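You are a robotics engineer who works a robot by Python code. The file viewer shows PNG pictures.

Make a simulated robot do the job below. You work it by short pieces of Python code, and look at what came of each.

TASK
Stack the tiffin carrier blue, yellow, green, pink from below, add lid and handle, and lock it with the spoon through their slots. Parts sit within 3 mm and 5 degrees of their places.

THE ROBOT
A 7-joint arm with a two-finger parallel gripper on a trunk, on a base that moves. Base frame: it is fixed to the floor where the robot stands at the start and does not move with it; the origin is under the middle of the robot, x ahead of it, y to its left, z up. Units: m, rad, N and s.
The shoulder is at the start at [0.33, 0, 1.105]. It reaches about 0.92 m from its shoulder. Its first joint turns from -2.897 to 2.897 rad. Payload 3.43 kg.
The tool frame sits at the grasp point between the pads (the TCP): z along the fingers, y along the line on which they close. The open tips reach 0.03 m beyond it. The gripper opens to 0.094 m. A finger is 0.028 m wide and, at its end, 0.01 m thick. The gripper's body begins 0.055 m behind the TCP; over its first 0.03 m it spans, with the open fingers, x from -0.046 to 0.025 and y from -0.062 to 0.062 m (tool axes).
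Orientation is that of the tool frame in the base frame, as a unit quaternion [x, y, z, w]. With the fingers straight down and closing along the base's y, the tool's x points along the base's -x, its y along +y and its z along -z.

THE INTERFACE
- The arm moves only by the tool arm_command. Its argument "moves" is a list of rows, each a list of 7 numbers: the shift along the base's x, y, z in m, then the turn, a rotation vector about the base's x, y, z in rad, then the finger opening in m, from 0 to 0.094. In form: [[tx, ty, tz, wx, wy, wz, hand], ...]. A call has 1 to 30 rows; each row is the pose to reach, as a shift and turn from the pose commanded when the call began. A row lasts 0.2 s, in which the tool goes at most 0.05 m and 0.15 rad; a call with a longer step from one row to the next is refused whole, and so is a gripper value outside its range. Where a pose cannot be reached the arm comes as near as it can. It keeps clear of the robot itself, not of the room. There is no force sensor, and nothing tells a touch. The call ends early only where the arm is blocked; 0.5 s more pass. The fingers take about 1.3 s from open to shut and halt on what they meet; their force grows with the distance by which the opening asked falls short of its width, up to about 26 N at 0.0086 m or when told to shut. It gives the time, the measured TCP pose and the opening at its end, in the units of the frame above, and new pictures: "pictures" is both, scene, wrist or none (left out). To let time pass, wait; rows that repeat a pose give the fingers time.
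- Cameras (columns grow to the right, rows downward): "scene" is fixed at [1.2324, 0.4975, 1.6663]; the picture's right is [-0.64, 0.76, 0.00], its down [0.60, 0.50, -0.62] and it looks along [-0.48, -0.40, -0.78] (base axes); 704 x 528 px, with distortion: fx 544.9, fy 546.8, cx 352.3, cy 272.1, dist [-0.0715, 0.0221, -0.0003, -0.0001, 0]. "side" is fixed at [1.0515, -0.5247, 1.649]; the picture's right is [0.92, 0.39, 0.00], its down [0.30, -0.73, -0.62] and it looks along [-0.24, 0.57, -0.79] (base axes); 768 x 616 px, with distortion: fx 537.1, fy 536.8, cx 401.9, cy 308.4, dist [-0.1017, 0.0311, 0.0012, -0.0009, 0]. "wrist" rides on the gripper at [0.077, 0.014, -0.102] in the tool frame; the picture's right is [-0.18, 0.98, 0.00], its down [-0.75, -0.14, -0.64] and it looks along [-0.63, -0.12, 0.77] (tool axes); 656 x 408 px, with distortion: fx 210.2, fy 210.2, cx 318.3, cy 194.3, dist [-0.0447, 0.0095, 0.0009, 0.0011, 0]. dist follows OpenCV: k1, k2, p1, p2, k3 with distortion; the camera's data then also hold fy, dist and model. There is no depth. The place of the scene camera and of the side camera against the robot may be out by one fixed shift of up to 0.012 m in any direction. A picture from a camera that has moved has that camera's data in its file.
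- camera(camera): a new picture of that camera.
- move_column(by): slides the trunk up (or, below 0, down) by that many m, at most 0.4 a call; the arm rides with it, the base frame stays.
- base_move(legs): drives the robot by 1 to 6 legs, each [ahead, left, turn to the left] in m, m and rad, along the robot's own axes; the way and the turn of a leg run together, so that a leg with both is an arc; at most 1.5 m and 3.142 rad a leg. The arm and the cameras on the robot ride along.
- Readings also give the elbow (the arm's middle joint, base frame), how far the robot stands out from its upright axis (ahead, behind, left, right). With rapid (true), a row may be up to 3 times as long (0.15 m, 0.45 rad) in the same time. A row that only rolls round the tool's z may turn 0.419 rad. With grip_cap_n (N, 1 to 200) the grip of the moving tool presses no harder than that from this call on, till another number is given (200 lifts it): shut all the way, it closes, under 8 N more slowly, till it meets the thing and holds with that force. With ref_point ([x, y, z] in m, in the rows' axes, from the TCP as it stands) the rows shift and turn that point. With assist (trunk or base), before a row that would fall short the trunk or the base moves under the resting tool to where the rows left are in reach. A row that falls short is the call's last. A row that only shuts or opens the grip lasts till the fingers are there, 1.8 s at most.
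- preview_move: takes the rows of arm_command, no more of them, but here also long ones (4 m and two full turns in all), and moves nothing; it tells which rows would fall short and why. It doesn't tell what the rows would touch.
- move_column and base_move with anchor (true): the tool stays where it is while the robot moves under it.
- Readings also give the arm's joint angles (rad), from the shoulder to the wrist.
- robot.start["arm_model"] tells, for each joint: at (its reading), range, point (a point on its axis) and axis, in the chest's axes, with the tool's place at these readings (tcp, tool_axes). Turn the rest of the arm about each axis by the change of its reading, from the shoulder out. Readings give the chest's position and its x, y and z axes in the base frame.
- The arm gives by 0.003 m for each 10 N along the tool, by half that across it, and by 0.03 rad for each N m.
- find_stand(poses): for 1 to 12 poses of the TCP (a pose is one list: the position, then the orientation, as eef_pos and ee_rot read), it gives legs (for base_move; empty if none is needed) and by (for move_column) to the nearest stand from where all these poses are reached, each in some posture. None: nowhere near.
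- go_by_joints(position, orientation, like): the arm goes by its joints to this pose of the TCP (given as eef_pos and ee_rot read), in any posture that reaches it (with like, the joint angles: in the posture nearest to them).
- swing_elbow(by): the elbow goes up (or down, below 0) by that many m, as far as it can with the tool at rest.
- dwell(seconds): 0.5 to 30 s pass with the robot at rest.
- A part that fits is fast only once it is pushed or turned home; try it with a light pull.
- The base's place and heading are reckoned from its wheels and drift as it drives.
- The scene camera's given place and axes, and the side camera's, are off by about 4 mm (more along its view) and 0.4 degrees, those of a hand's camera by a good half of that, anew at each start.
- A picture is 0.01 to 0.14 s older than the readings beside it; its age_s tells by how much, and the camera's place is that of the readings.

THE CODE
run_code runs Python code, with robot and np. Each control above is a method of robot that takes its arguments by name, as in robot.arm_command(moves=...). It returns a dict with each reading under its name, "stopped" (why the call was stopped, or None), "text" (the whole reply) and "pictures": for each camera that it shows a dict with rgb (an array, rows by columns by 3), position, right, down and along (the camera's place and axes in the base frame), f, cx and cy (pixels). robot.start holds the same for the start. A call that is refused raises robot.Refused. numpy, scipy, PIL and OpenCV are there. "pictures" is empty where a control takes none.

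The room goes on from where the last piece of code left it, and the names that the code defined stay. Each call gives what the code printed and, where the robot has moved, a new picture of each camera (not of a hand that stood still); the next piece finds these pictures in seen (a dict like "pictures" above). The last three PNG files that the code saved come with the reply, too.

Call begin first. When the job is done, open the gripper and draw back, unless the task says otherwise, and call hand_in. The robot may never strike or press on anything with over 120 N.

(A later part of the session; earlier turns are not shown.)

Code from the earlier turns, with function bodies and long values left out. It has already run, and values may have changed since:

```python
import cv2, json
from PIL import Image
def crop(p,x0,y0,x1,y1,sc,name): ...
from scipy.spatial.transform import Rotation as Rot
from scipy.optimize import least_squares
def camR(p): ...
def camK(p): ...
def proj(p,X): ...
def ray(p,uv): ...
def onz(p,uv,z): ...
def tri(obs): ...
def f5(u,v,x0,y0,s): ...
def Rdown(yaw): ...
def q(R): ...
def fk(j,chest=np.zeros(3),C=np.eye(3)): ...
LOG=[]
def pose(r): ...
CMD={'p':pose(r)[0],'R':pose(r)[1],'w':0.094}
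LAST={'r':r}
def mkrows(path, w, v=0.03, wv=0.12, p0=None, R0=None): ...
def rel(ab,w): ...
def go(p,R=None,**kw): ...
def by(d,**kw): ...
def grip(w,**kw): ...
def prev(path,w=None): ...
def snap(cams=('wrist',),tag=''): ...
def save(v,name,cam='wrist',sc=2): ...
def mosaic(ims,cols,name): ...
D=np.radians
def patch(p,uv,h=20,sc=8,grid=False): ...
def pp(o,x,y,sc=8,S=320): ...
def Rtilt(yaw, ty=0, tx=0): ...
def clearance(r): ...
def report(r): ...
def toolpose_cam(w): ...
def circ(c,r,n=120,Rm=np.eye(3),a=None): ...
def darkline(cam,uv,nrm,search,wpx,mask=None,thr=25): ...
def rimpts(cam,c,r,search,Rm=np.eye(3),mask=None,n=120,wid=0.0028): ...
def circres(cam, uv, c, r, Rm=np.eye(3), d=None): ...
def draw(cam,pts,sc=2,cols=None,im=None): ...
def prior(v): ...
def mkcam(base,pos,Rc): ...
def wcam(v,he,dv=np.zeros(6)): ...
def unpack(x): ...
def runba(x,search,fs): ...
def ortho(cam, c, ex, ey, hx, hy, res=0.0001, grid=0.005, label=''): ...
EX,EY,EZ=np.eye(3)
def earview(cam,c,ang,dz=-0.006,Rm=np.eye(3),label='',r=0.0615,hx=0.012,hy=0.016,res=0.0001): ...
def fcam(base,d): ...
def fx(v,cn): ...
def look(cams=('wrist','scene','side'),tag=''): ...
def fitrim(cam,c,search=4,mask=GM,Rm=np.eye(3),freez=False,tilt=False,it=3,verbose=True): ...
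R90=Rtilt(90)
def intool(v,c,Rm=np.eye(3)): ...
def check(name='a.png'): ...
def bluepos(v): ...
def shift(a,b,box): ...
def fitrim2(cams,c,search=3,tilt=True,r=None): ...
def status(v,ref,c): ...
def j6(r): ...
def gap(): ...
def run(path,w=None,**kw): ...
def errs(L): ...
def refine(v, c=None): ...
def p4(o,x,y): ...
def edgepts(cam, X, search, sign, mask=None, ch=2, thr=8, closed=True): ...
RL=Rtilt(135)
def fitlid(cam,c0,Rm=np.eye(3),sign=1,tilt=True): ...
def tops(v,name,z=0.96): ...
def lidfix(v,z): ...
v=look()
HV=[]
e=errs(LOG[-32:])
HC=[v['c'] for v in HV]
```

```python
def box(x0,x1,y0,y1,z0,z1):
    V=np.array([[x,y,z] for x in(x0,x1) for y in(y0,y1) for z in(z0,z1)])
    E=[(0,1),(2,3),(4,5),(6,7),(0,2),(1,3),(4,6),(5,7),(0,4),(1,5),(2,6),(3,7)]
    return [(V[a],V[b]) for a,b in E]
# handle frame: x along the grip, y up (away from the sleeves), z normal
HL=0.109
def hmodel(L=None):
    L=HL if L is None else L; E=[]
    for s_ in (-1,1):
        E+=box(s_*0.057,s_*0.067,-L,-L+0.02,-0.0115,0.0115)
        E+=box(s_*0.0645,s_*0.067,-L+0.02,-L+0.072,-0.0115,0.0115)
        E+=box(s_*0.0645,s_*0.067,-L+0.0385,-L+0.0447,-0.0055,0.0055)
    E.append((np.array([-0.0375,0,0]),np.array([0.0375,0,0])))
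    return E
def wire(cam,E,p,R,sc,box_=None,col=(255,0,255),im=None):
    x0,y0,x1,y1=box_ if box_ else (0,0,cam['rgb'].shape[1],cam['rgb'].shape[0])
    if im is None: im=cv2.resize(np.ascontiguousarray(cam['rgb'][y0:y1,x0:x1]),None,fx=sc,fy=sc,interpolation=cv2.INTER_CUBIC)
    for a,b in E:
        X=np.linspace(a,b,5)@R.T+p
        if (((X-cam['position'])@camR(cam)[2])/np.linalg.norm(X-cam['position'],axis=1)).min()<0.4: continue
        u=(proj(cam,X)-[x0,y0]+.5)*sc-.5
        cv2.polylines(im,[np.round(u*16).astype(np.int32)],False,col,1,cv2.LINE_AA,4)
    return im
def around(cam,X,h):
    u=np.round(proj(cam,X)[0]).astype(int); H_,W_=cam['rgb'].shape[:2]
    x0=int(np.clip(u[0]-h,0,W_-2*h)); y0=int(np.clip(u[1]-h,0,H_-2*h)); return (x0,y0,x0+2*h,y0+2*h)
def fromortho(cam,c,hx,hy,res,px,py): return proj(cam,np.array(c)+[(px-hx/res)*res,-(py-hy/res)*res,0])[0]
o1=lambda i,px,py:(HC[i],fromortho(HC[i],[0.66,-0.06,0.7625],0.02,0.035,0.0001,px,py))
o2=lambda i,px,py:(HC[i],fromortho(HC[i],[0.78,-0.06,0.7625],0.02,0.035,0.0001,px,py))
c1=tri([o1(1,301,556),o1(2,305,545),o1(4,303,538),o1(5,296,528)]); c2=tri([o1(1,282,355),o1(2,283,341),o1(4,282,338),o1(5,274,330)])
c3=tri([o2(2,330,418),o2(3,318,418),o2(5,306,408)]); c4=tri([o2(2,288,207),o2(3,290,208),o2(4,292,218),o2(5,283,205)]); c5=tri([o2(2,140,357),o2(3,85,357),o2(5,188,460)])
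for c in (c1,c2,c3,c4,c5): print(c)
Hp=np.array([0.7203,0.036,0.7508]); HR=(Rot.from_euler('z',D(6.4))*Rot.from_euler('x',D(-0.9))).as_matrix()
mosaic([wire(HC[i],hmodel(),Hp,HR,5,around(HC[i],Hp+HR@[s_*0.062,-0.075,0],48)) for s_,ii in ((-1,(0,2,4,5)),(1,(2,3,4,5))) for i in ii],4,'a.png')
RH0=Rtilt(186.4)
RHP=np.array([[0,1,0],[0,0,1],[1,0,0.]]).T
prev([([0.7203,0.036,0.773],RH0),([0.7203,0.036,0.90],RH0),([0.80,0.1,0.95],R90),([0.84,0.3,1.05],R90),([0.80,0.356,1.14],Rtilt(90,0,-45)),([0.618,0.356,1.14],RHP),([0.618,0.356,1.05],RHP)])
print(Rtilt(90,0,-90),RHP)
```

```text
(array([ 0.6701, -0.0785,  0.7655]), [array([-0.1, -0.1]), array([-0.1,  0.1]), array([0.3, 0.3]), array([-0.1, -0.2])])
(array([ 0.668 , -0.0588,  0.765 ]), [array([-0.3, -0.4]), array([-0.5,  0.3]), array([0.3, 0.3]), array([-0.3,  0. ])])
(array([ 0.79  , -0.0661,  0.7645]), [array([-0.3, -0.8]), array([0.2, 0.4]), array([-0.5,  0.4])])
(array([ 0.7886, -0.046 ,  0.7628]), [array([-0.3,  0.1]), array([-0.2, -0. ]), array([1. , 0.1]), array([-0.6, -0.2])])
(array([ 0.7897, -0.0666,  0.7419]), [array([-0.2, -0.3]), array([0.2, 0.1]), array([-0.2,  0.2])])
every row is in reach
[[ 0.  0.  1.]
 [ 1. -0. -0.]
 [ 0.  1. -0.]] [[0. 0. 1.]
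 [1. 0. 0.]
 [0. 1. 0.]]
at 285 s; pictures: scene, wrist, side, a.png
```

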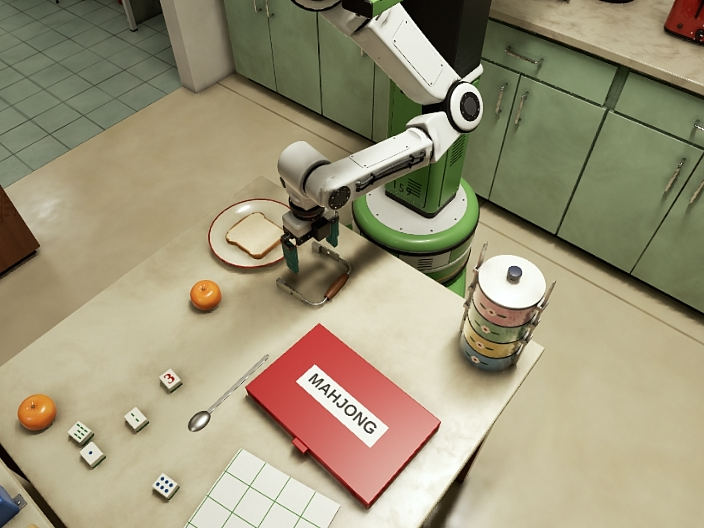

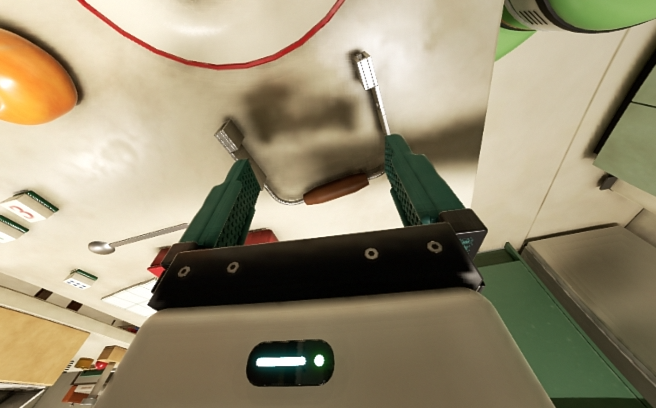

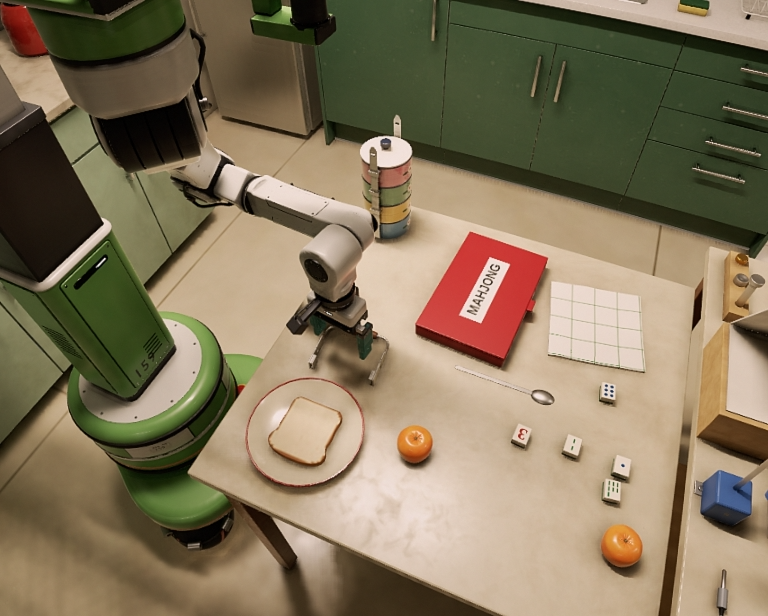

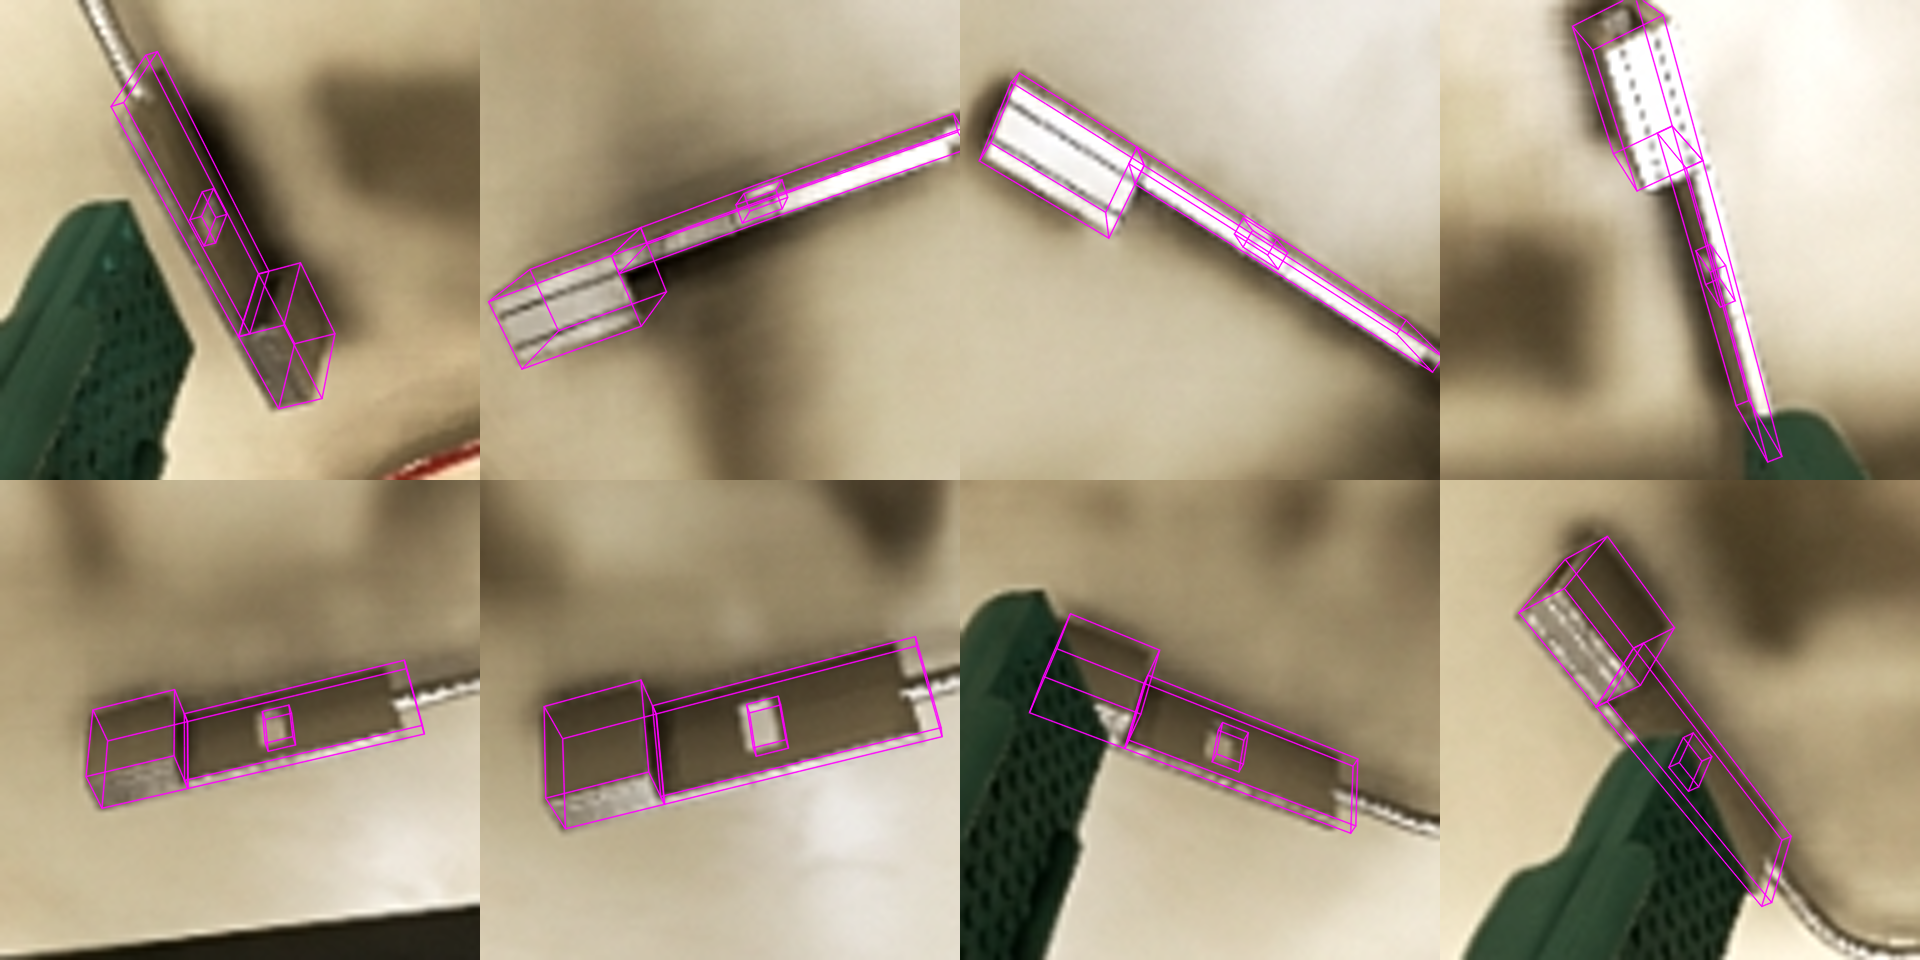

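```python
CMD['p']=CMD['p']+[0,-0.0003,-0.0004]
run([([0.72,0.0,0.85],Rtilt(220)),([0.7203,0.036,0.83],RH0)],w=0.04)
go([0.7203,0.036,0.795],RH0,v=0.01); v=look()
Image.fromarray(wire(v['c'],hmodel(),Hp,HR,3,(100,0,450,280))).save('a.png')
go([0.7203,0.036,0.7735],RH0,v=0.005); v=look()
Image.fromarray(wire(v['c'],hmodel(),Hp,HR,3,(100,0,450,280))).save('b.png')
```

```text
t 288.8 tcp [0.7207 0.0362 0.8311] err [0.4 0.2 1.1] [ 0.13 -0.22 -0.33] w 0.0404 elb [0.45 0.19 1.15] chz 1.304 J [-1.99  1.21  2.24  2.17 -0.86 -1.28 -0.52] clr 0.169 
t 290.2 tcp [0.7203 0.0367 0.7951] err [0.  0.7 0.1] [ 0.11  0.01 -0.21] w 0.0404 elb [0.45 0.19 1.13] chz 1.304 J [-1.98  1.16  2.29  2.09 -0.82 -1.23 -0.5 ] clr 0.162 
t 292.0 tcp [0.72   0.0358 0.7734] err [-0.3 -0.2 -0.1] [ 0.12 -0.11 -0.21] w 0.0404 elb [0.46 0.18 1.12] chz 1.304 J [-1.98  1.13  2.32  2.03 -0.79 -1.19 -0.49] clr 0.160
at 292 s; pictures: scene, wrist, side, a.png, b.png
```

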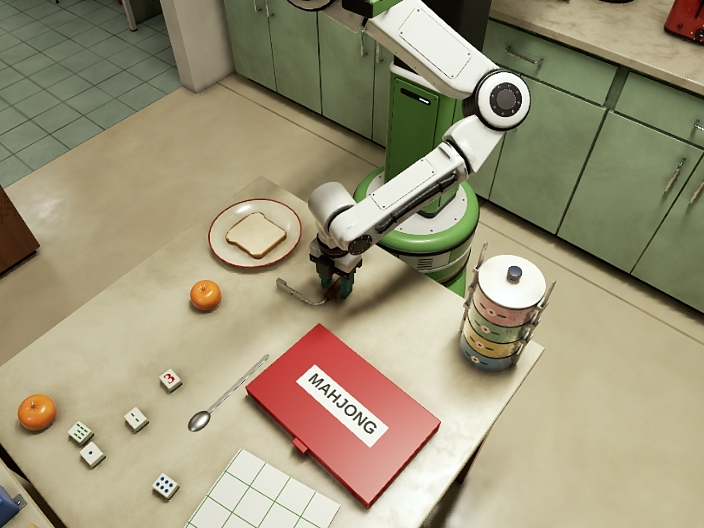

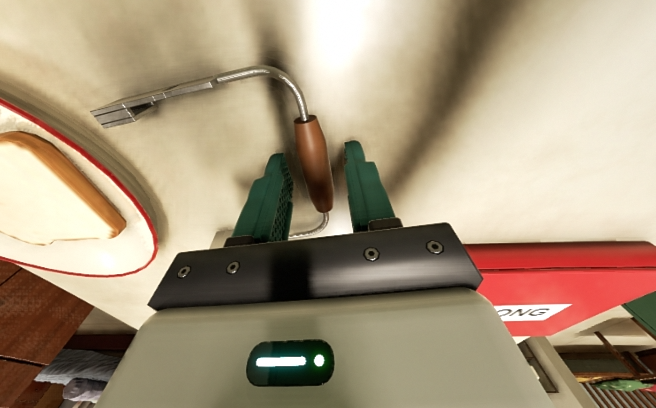

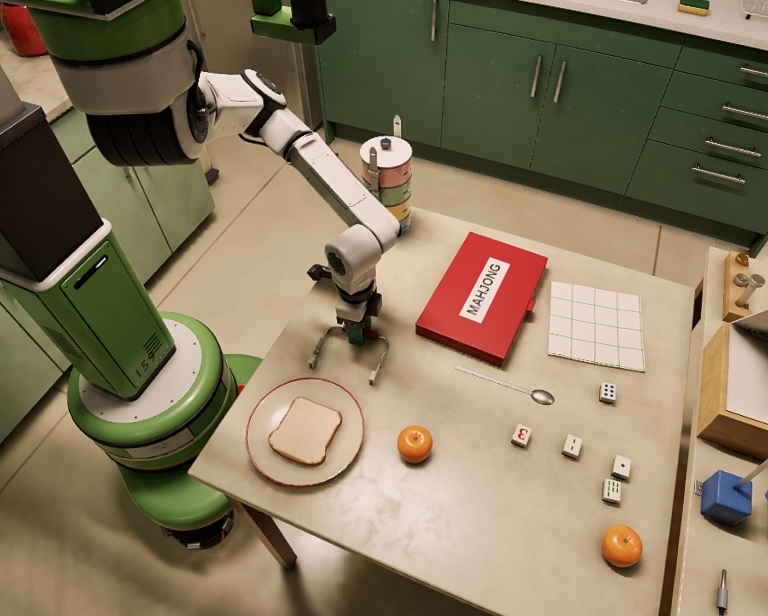

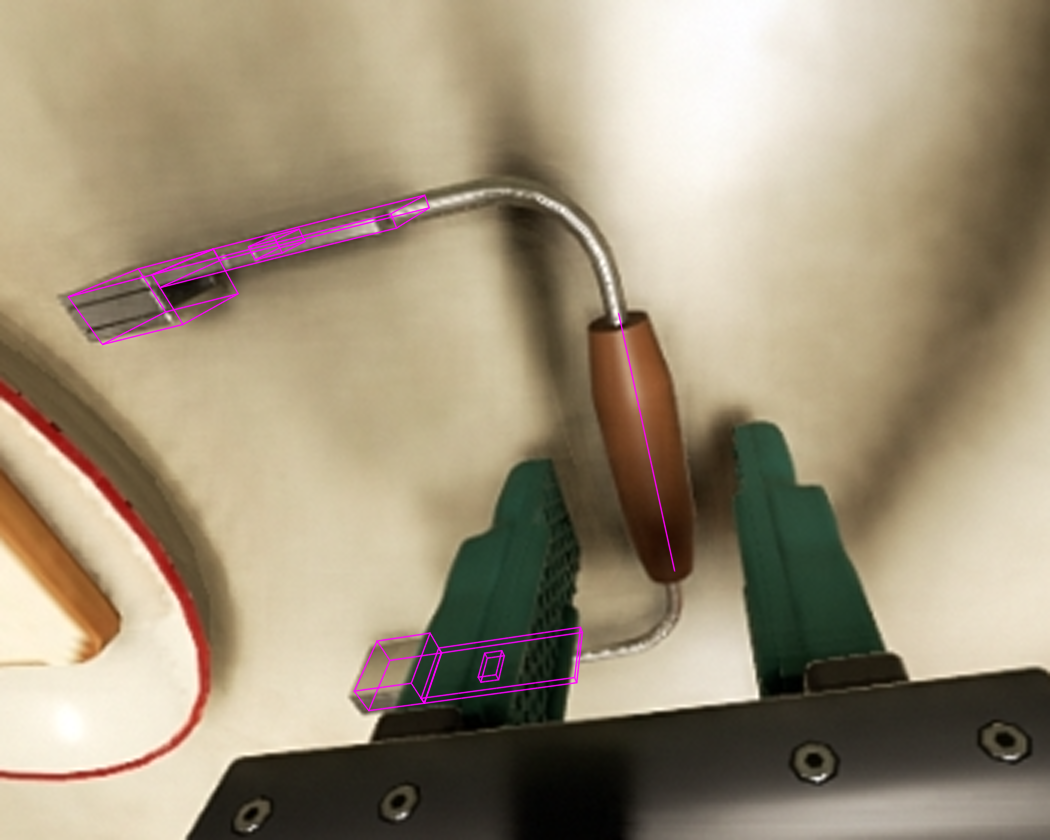

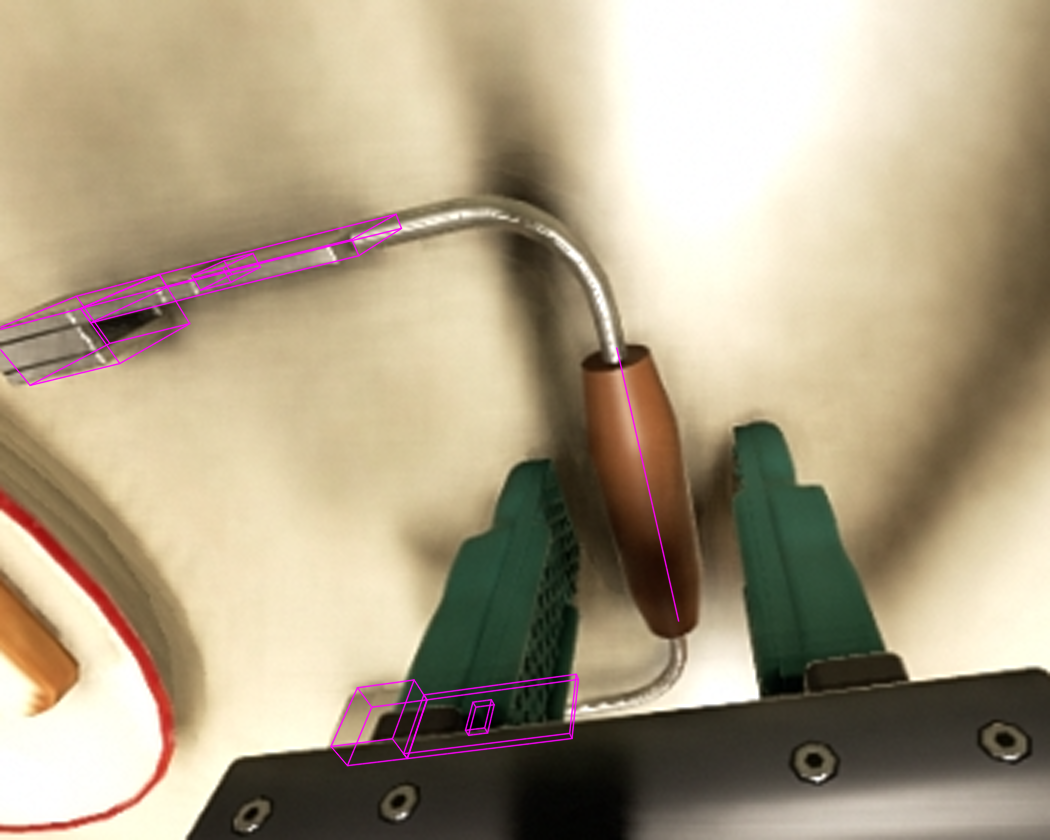

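```python
grip(0.026,quiet=True); grip(0.0,hold=3); h0=look()
by([0,0,0.012],v=0.004); h1=look(('wrist',))
by([0,0,0.09],v=0.015); h2=look()
mosaic([cv2.resize(vv['wrist']['rgb'][40:260,70:400],None,fx=3,fy=3,interpolation=cv2.INTER_CUBIC) for vv in (h0,h2)],2,'a.png')
print(shift(h0,h1,(85,100,140,132)),shift(h1,h2,(85,100,140,132)))
```

```text
t 294.2 tcp [0.7202 0.0359 0.7739] err [-0.1 -0.1  0.4] [ 0.12 -0.11 -0.21] w 0.0189 elb [0.46 0.18 1.12] chz 1.304 J [-1.98  1.13  2.32  2.03 -0.79 -1.19 -0.49] clr 0.160 
t 295.7 tcp [0.7206 0.0362 0.7852] err [ 0.3  0.2 -0.3] [ 0.12 -0.11 -0.21] w 0.0189 elb [0.46 0.19 1.13] chz 1.304 J [-1.98  1.15  2.31  2.06 -0.8  -1.21 -0.5 ] clr 0.161 
t 297.6 tcp [0.7206 0.0359 0.8749] err [ 0.3 -0.1 -0.6] [ 0.12 -0.11 -0.21] w 0.0189 elb [0.45 0.2  1.18] chz 1.304 J [-1.99  1.27  2.17  2.27 -0.94 -1.35 -0.56] clr 0.181 
[ 9.11 -2.37  0.79] [15.76 -4.75  0.64]
at 298 s; pictures: scene, wrist, side, a.png
```

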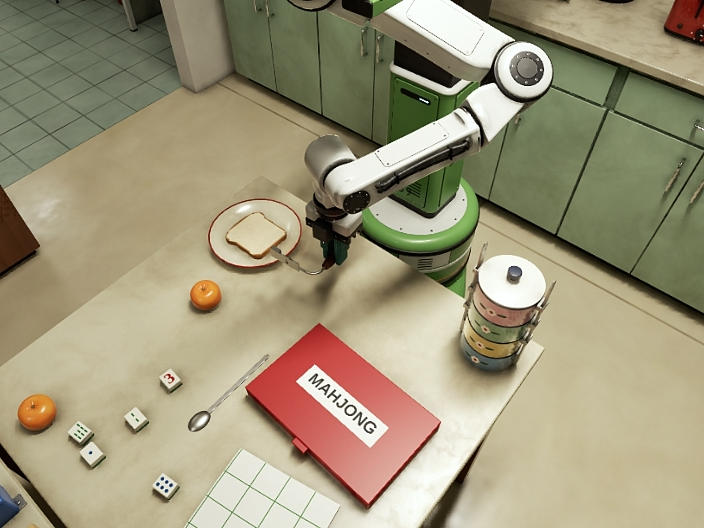

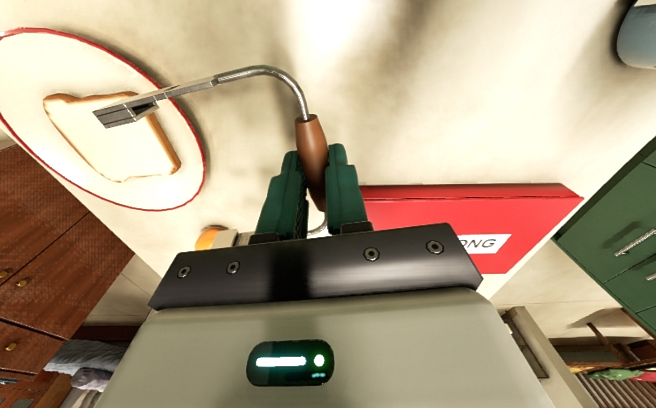

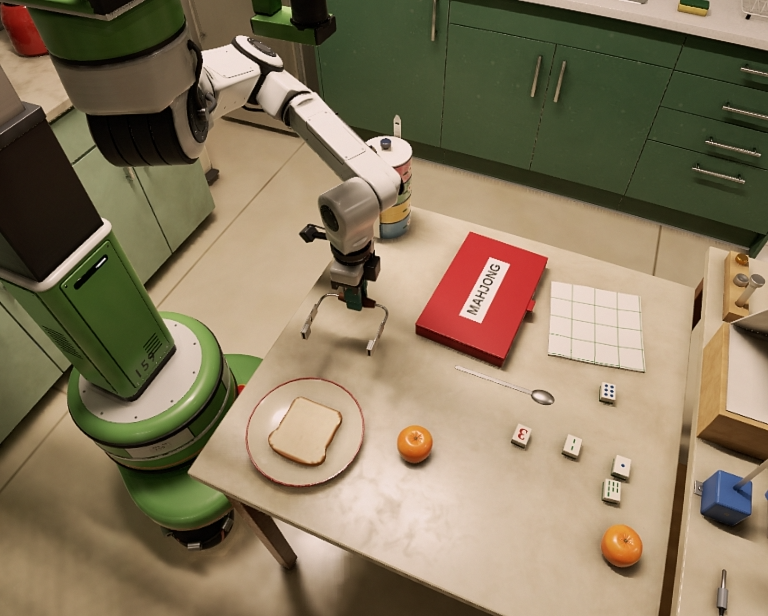

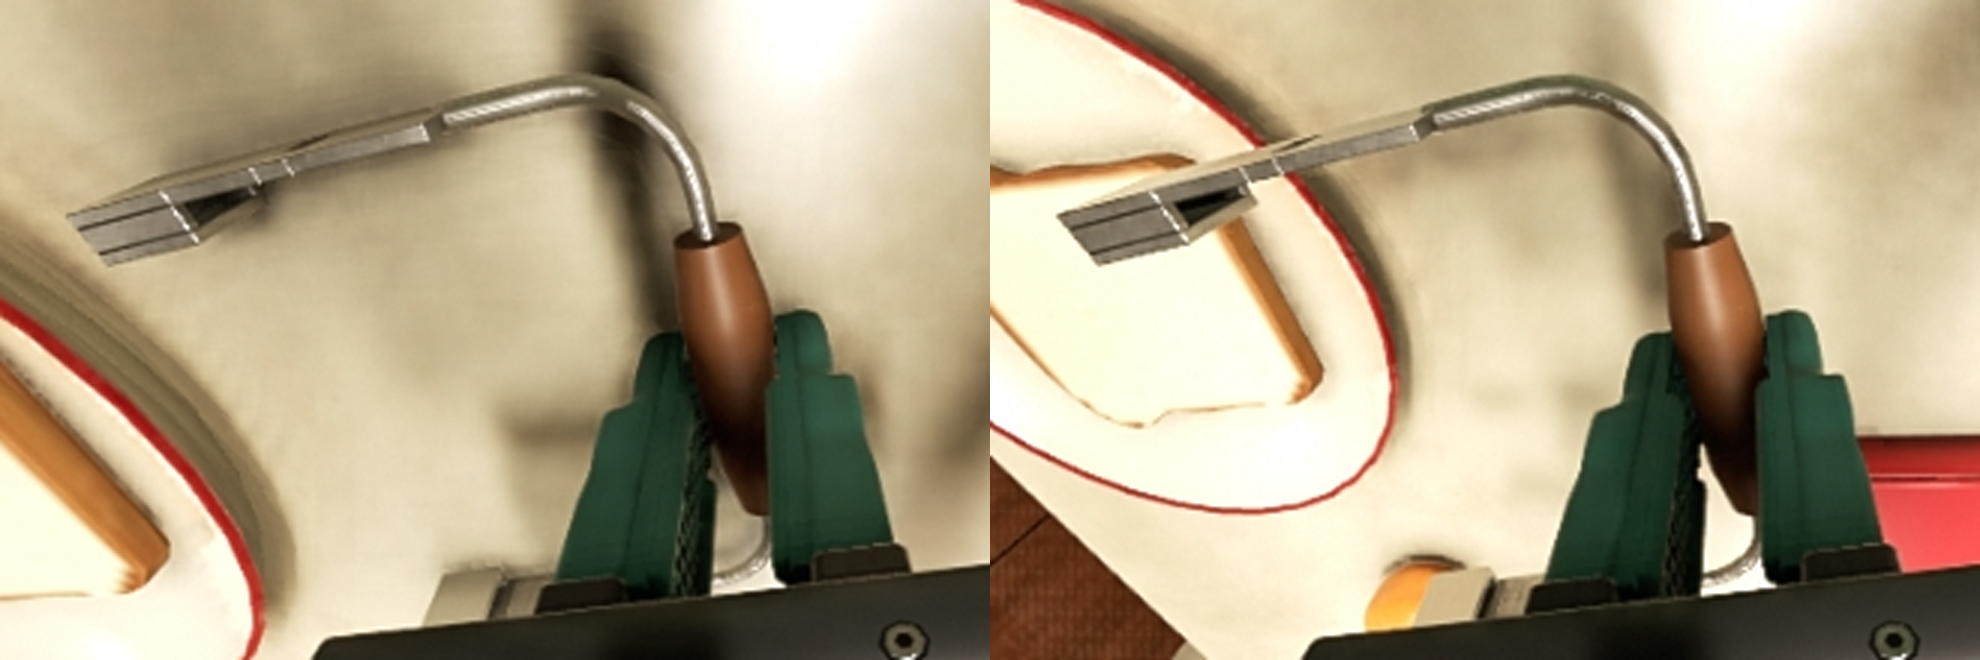

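```python
run([([0.86,0.12,0.96],Rtilt(140)),([0.86,0.32,1.04],R90)])
run([([0.80,0.356,1.15],R90),([0.68,0.356,1.17],R90)])
run([([0.65,0.356,1.17],Rtilt(90,0,-45))],wv=0.08)
run([([0.618,0.356,1.16],RHP)],wv=0.08)
h3=look()
mosaic([patch(h3['wrist'],(125,112),40,12),patch(h3['wrist'],(225,232),40,12)],2,'a.png')
mosaic([patch(h3['wrist'],(200,88),40,12),patch(h3['wrist'],(306,118),40,12)],2,'b.png')
```

```text
t 301.8 tcp [0.8602 0.3201 1.0399] err [ 0.2  0.1 -0.1] [-0.32 -0.    0.08] w 0.0189 elb [0.54 0.24 1.31] chz 1.3165 J [-1.72  1.56  1.76  1.39 -1.6  -1.39  1.89] clr 0.265 
t 305.0 tcp [0.6787 0.3566 1.1698] err [-1.3  0.6 -0.2] [-0.24  0.24  0.16] w 0.0189 elb [0.39 0.2  1.38] chz 1.3191 J [-2.15  1.72  1.59  1.57 -1.73 -1.56  2.16] clr 0.363 
t 308.0 tcp [0.6487 0.3565 1.1689] err [-1.3  0.5 -1.1] [-0.06 -0.26 -0.29] w 0.0189 elb [0.3  0.11 1.23] chz 1.3161 J [-2.5   1.3   1.39  1.64 -1.94 -1.28  2.52] clr 0.332 
t 310.8 tcp [0.6164 0.3563 1.1593] err [-1.6  0.3 -0.7] [-0.11  0.23 -0.34] w 0.0189 elb [0.39 0.05 1.04] chz 1.3166 J [-2.46  0.67  0.96  1.48 -2.09 -1.45  2.86] clr 0.258
at 311 s; pictures: scene, wrist, side, a.png, b.png
```

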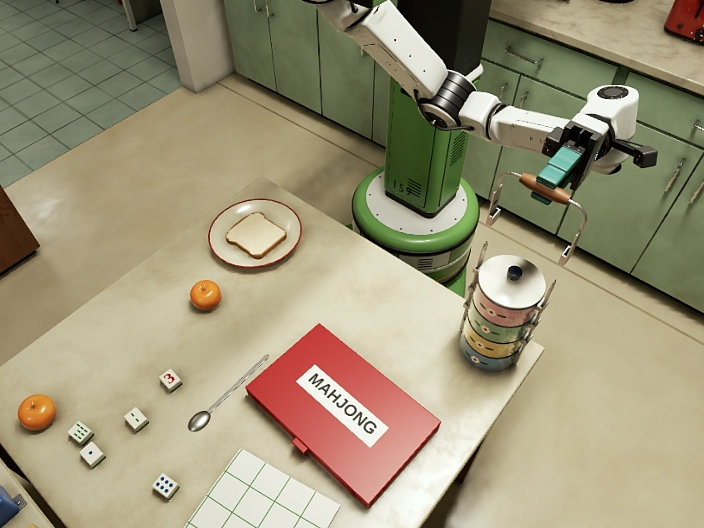

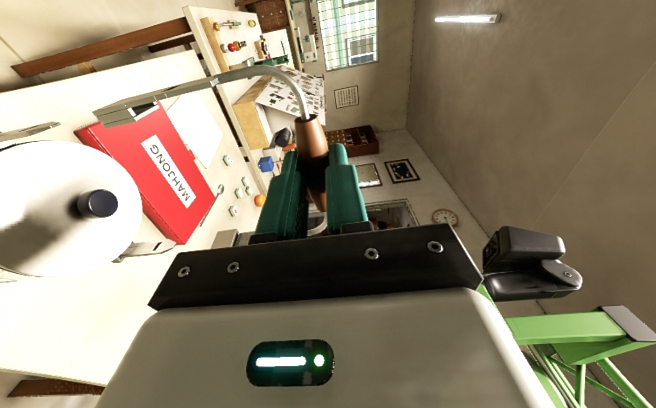

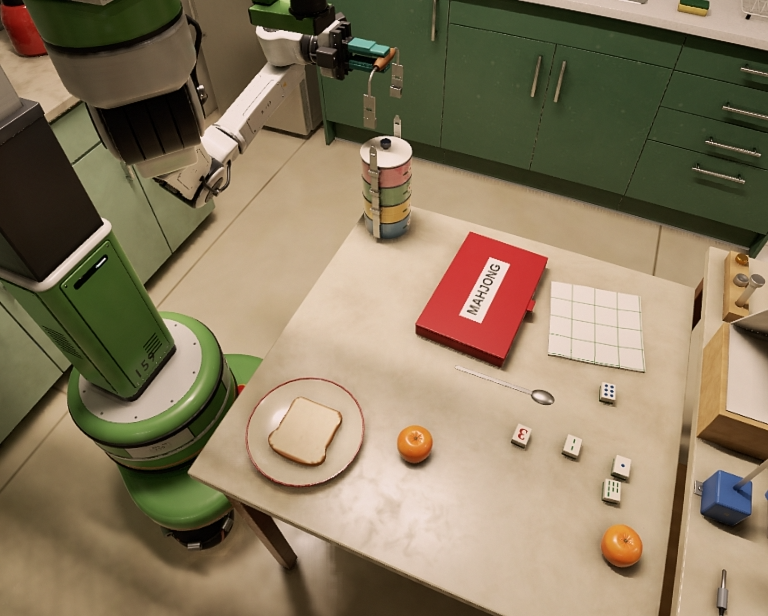

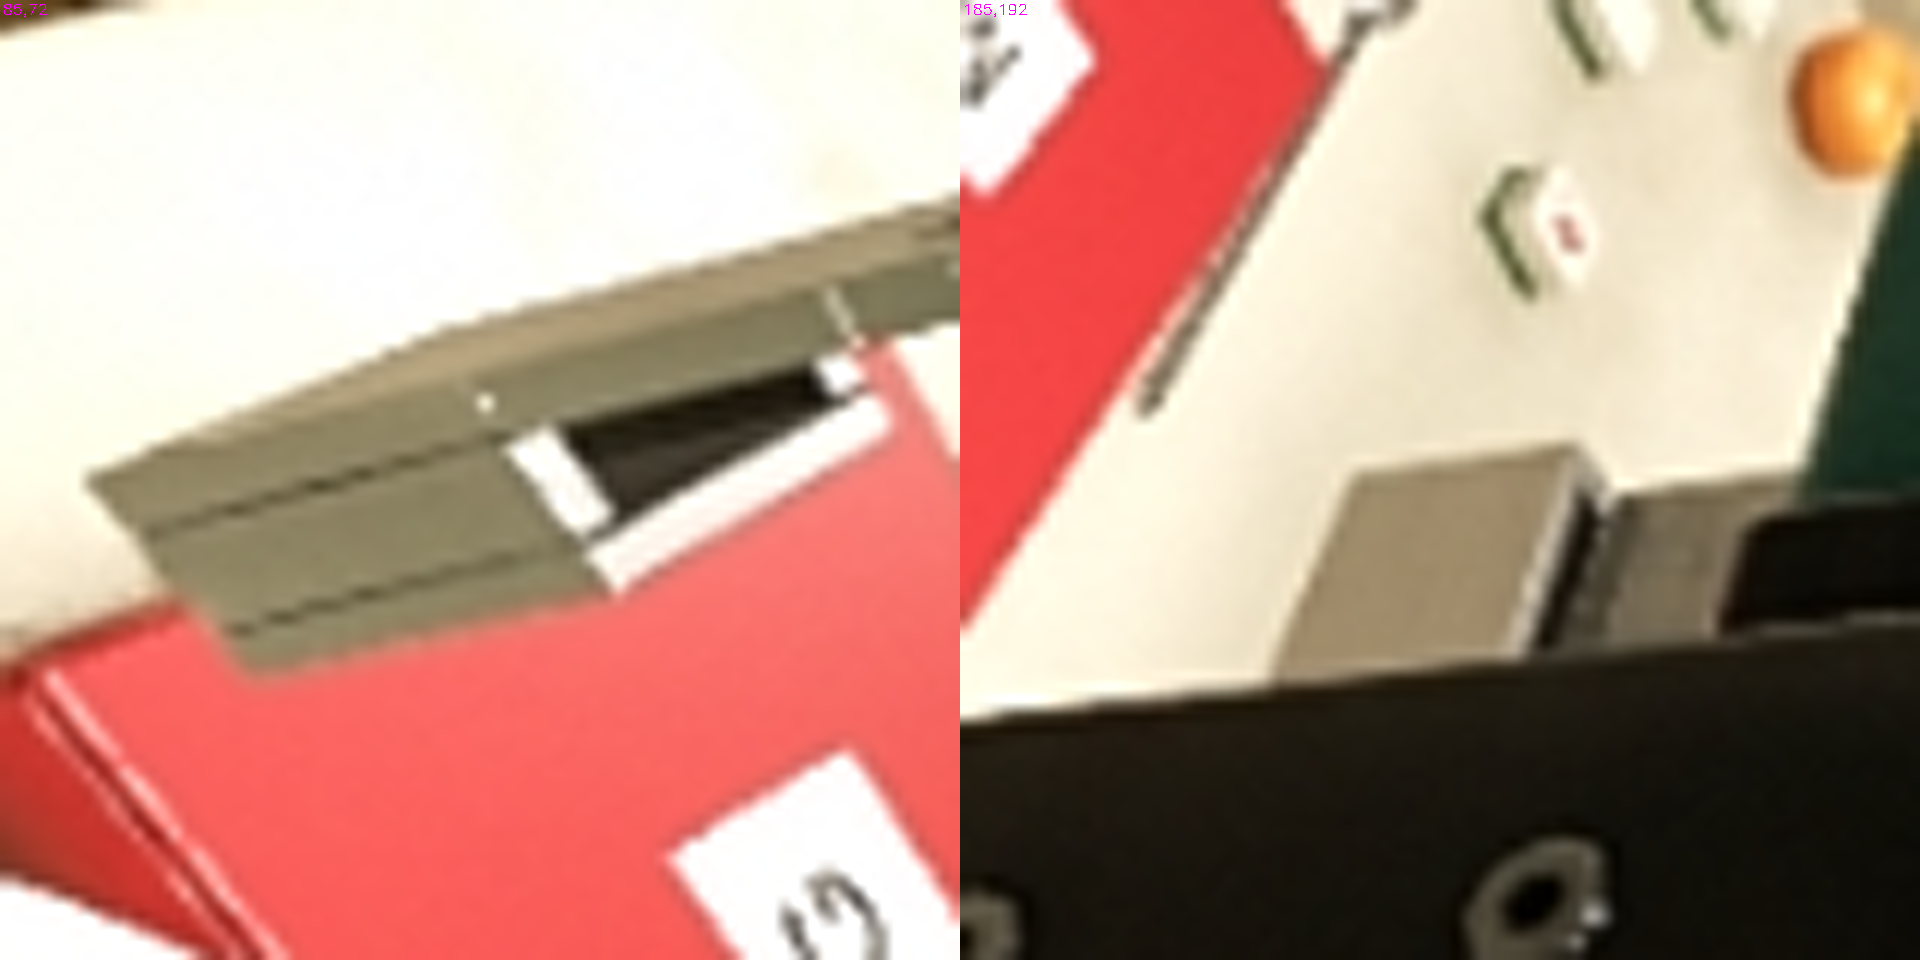

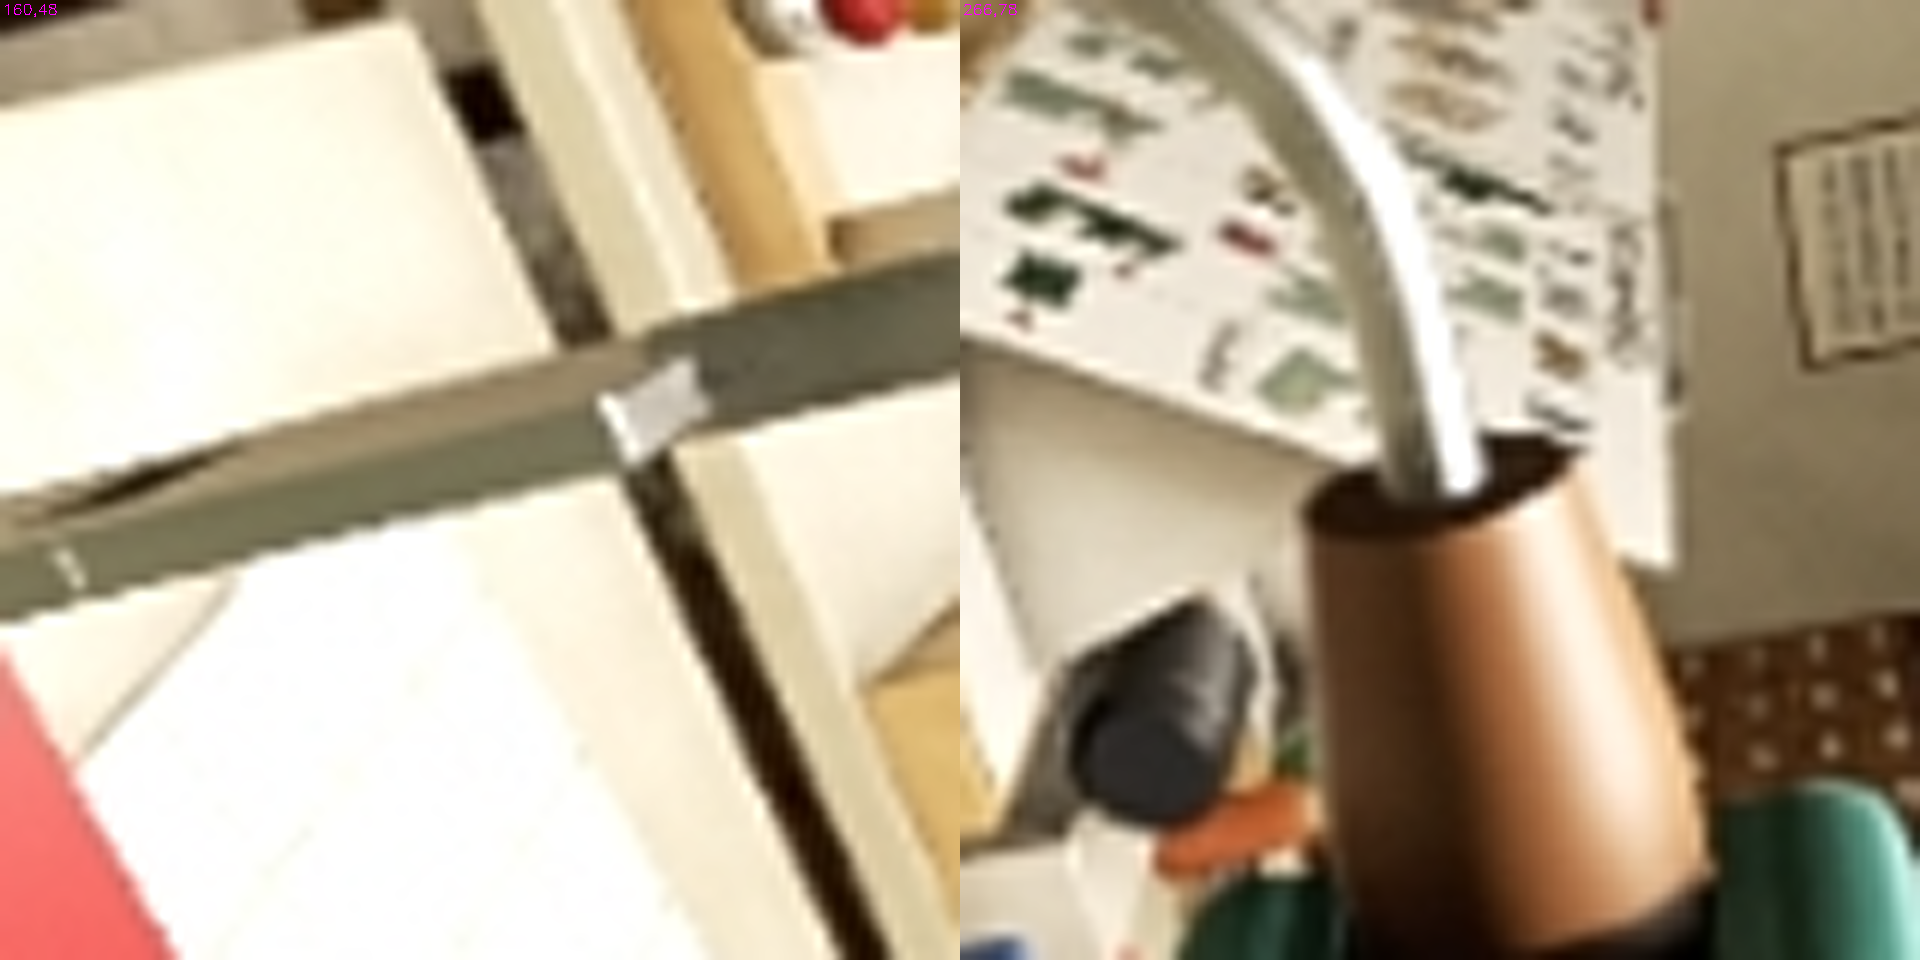

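```python
p12=lambda o,x,y: pp(o,x,y,12,960)
def hpts(L,hp,g): return np.array([[-.067,-L,.0115],[-.057,-L,.0115],[-.057,-L+.02,.0115],[-.057,-L+.02,-.0115],[-.067,-L,-.0115],[-.067,-L+hp,.0115],[-.0645,-L+hp,.0115],[-g,0,0],[.057,-L,-.0115],[.057,-L+.02,-.0115]])
uv=np.array([p12((85,72),*a) for a in [(85,480),(255,688),(617,597),(893,423),(440,330)]]+[p12((160,48),600,400),p12((160,48),632,467),p12((266,78),1440,488),p12((185,192),1352,473),p12((185,192),1575,445)])
R0_=np.diag([-1,1,-1.])
def res(p):
    R=Rot.from_rotvec(p[3:6]).as_matrix()@R0_; X=hpts(*p[6:9])@R.T+p[:3]
    wts=np.ones(10); wts[4]=0.3
    return np.r_[((proj(h3['tc'],X)-uv)*wts[:,None]).ravel()/0.3,p[1]/0.0003,p[5]/D(0.3),(p[6]-0.109)/0.0007,(p[7]-0.067)/0.001,(p[8]-0.0375)/0.0005]
o=least_squares(res,np.r_[0,0,0.021,0,0,0,0.109,0.067,0.0375],x_scale=1e-3); p=o.x
print(p[:3],np.degrees(p[3:6]),p[6:],np.round(o.fun[:20]*0.3,2),np.sqrt(np.diag(np.linalg.inv(o.jac.T@o.jac))))
HT=p[:3].copy(); HTR=Rot.from_rotvec(p[3:6]).as_matrix()@R0_; HL=p[6]
def hmodel(L=None):
    L=HL if L is None else L; E=[]
    for s_ in (-1,1):
        E+=box(s_*0.057,s_*0.067,-L,-L+0.02,-0.0115,0.0115)
        E+=box(s_*0.0645,s_*0.067,-L+0.02,-L+0.067,-0.0115,0.0115)
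        E+=box(s_*0.067,s_*0.067,-L+0.0378,-L+0.044,-0.0055,0.0055)
    E.append((np.array([-0.0375,0,0]),np.array([0.0375,0,0])))
    return E
def railmodel():
    E=[]
    for s_ in (-1,1):
        y=s_*0.062
        E+=box(-0.0075,0.0075,y-0.00125,y+0.00125,0.96,0.9965)+box(-0.003,0.003,y-0.0007,y+0.0007,1.0075,1.0075)
        E+=[(np.array([a*0.0075,y+b*0.00125,0.9965]),np.array([a*0.003,y+b*0.0007,1.0075])) for a in(-1,1) for b in(-1,1)]
        E+=box(-0.005,0.005,y+s_*0.00125,y+s_*0.00125,0.9856,0.9904)
    return E
RC=np.array([0.6387,0.3564,0])
def hshow(v,name,over=True):
    hp,hR=intool(v,HT,HTR); ims=[]
    for s_ in (-1,1):
        X=hp+hR@[s_*0.062,-HL+0.005,0]
        for cam,h,sc_ in ((v['c'],48 if s_<0 else 32,5 if s_<0 else 7.5),(v['scenec'],24,10),(v['sidec'],20,12)):
            b=around(cam,X,h); im=wire(cam,hmodel() if over else [],hp,hR,sc_,b); ims.append(wire(cam,railmodel() if over else [],RC,np.eye(3),sc_,b,(0,255,0),im))
    mosaic(ims,3,name); print('sleeves',hp+hR@[-0.062,-HL,0],hp+hR@[0.062,-HL,0])
hshow(h3,'a.png')
RHgoal=np.array([[0,-1,0],[0,0,1],[-1,0,0.]]).T
RT=RHgoal@HTR.T
def hgoal(zb,dx=0,dy=0): return np.array([0.6387+dx,0.3564+dy,zb+HL])-RT@HT
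print(RT,hgoal(0.946))
prev([(hgoal(1.02),RT),(hgoal(0.943),RT),(hgoal(0.943)+[-0.06,0,0],RT)])
```

```text
[0.0001 0.0002 0.0211] [ 1.3644 -0.1913  0.0488] [0.1093 0.0692 0.0364] [-0.81 -0.55 -0.17 -0.05  0.24  0.16  1.2   1.3   0.14 -0.07  0.05  0.02 -0.17 -0.1  -0.21 -0.19 -0.37 -0.14  0.2  -0.48] [0.0001 0.0002 0.0006 0.0066 0.0025 0.0016 0.0003 0.0003 0.0003]
sleeves [0.6365 0.4183 1.0509] [0.6357 0.2943 1.0509]
[[-0.0033 -0.0238  0.9997]
 [ 1.      0.0008  0.0033]
 [-0.0009  0.9997  0.0238]] [0.6176 0.3562 1.0545]
would fall short: row 2, 3 (row 2: joint 7 at its end (1 is at the shoulder); short by 0.01 m and 0.0 rad; another posture of the arm reaches the last pose; with assist the robot looks for a place from which the rows are in reach)
at 311 s; pictures: scene, wrist, side, a.png
```

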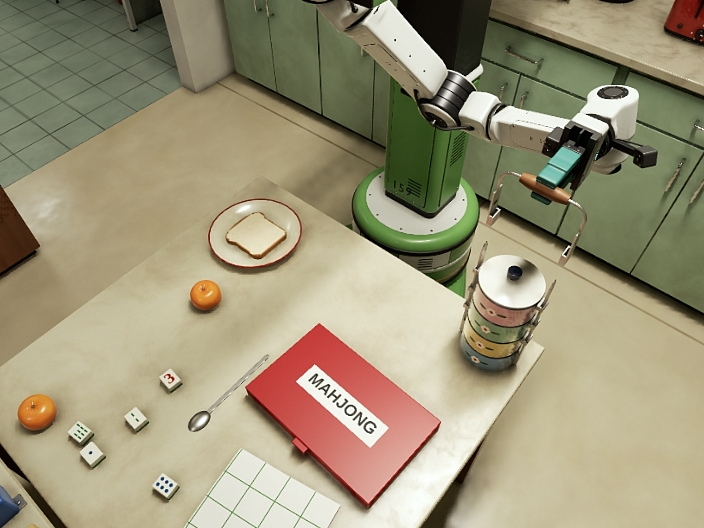

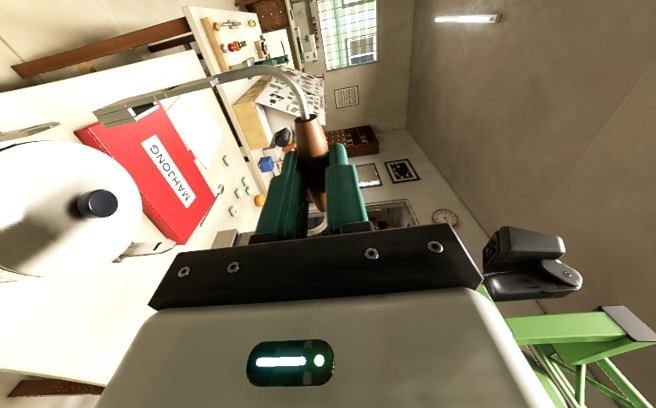

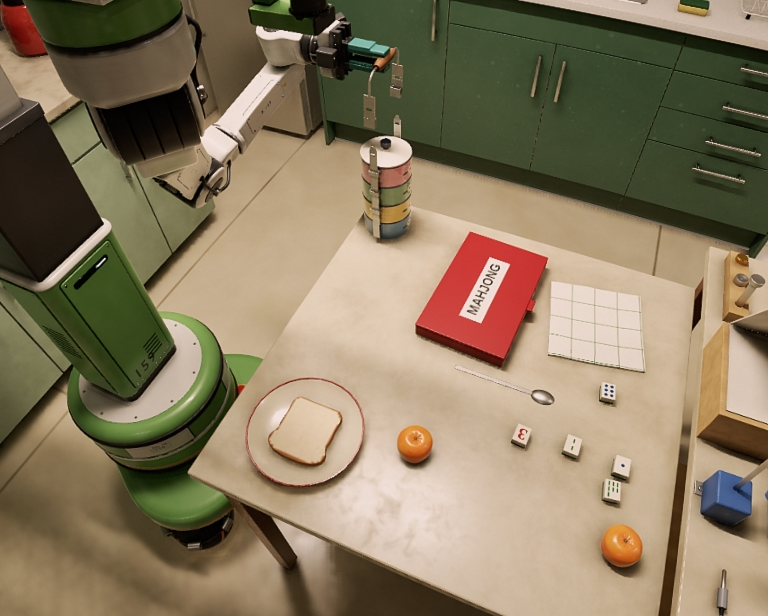

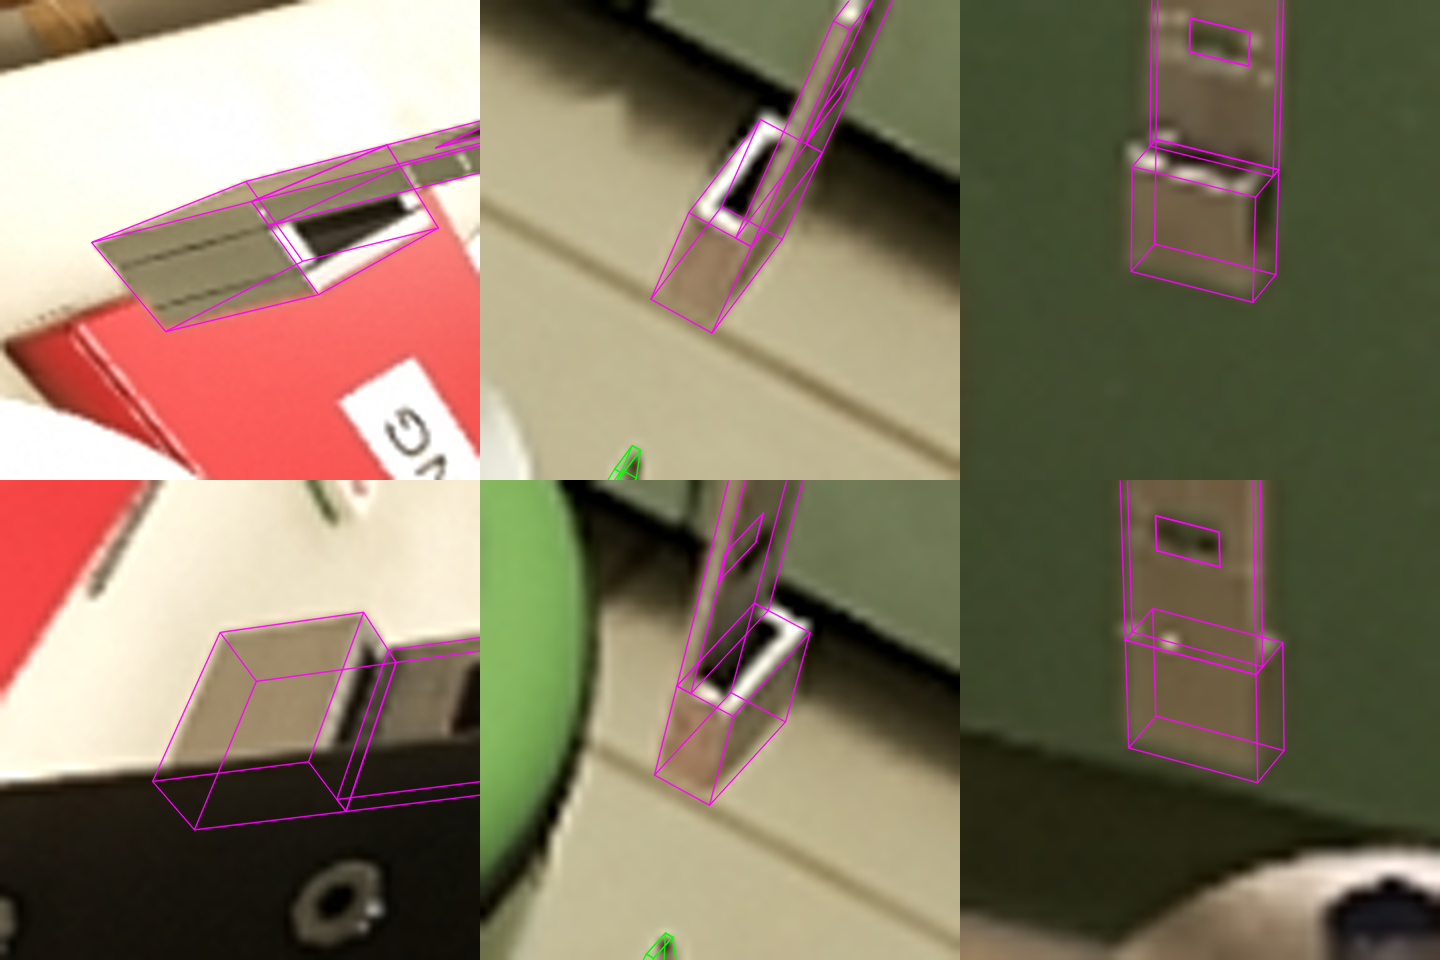

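```python
r=robot.move_column(by=-0.12,anchor=True); LAST['r']=r; report(r); print(r['text'])
prev([(hgoal(1.02),RT),(hgoal(0.94),RT),(hgoal(0.94)+[-0.07,0,0],RT)])
```

```text
t 313.2 tcp [0.6164 0.3563 1.1612] err [-1.6  0.3  1.2] [ 0.11 -0.11 -0.23] w 0.0189 elb [0.37 0.09 0.97] chz 1.1991 J [-2.4   0.84  0.87  1.58 -2.17 -1.37  2.63] clr 0.258 
clock: 313.2
eef_pos: [0.6164, 0.3563, 1.1612]
ee_rot: [0.501, 0.498, 0.5, 0.501]
width: 0.0189
joint angles: [-2.398, 0.84, 0.869, 1.578, -2.168, -1.368, 2.627]
elbow: [0.3675, 0.0921, 0.9703]
trunk travel left (down, up): [-0.392, 0.218]
robot x, y, heading: [0.232, -0.1253, 0.004]
stands out: [0.54, 0.45, 0.59, 0.326]
chest position: [0.5629, -0.1294, 1.1991]
chest axes: [[1.0, 0.0011, 0.0], [-0.0011, 1.0, -0.0002], [0.0, 0.0002, 1.0]]
every row is in reach
at 313 s; pictures: scene, wrist, side
```

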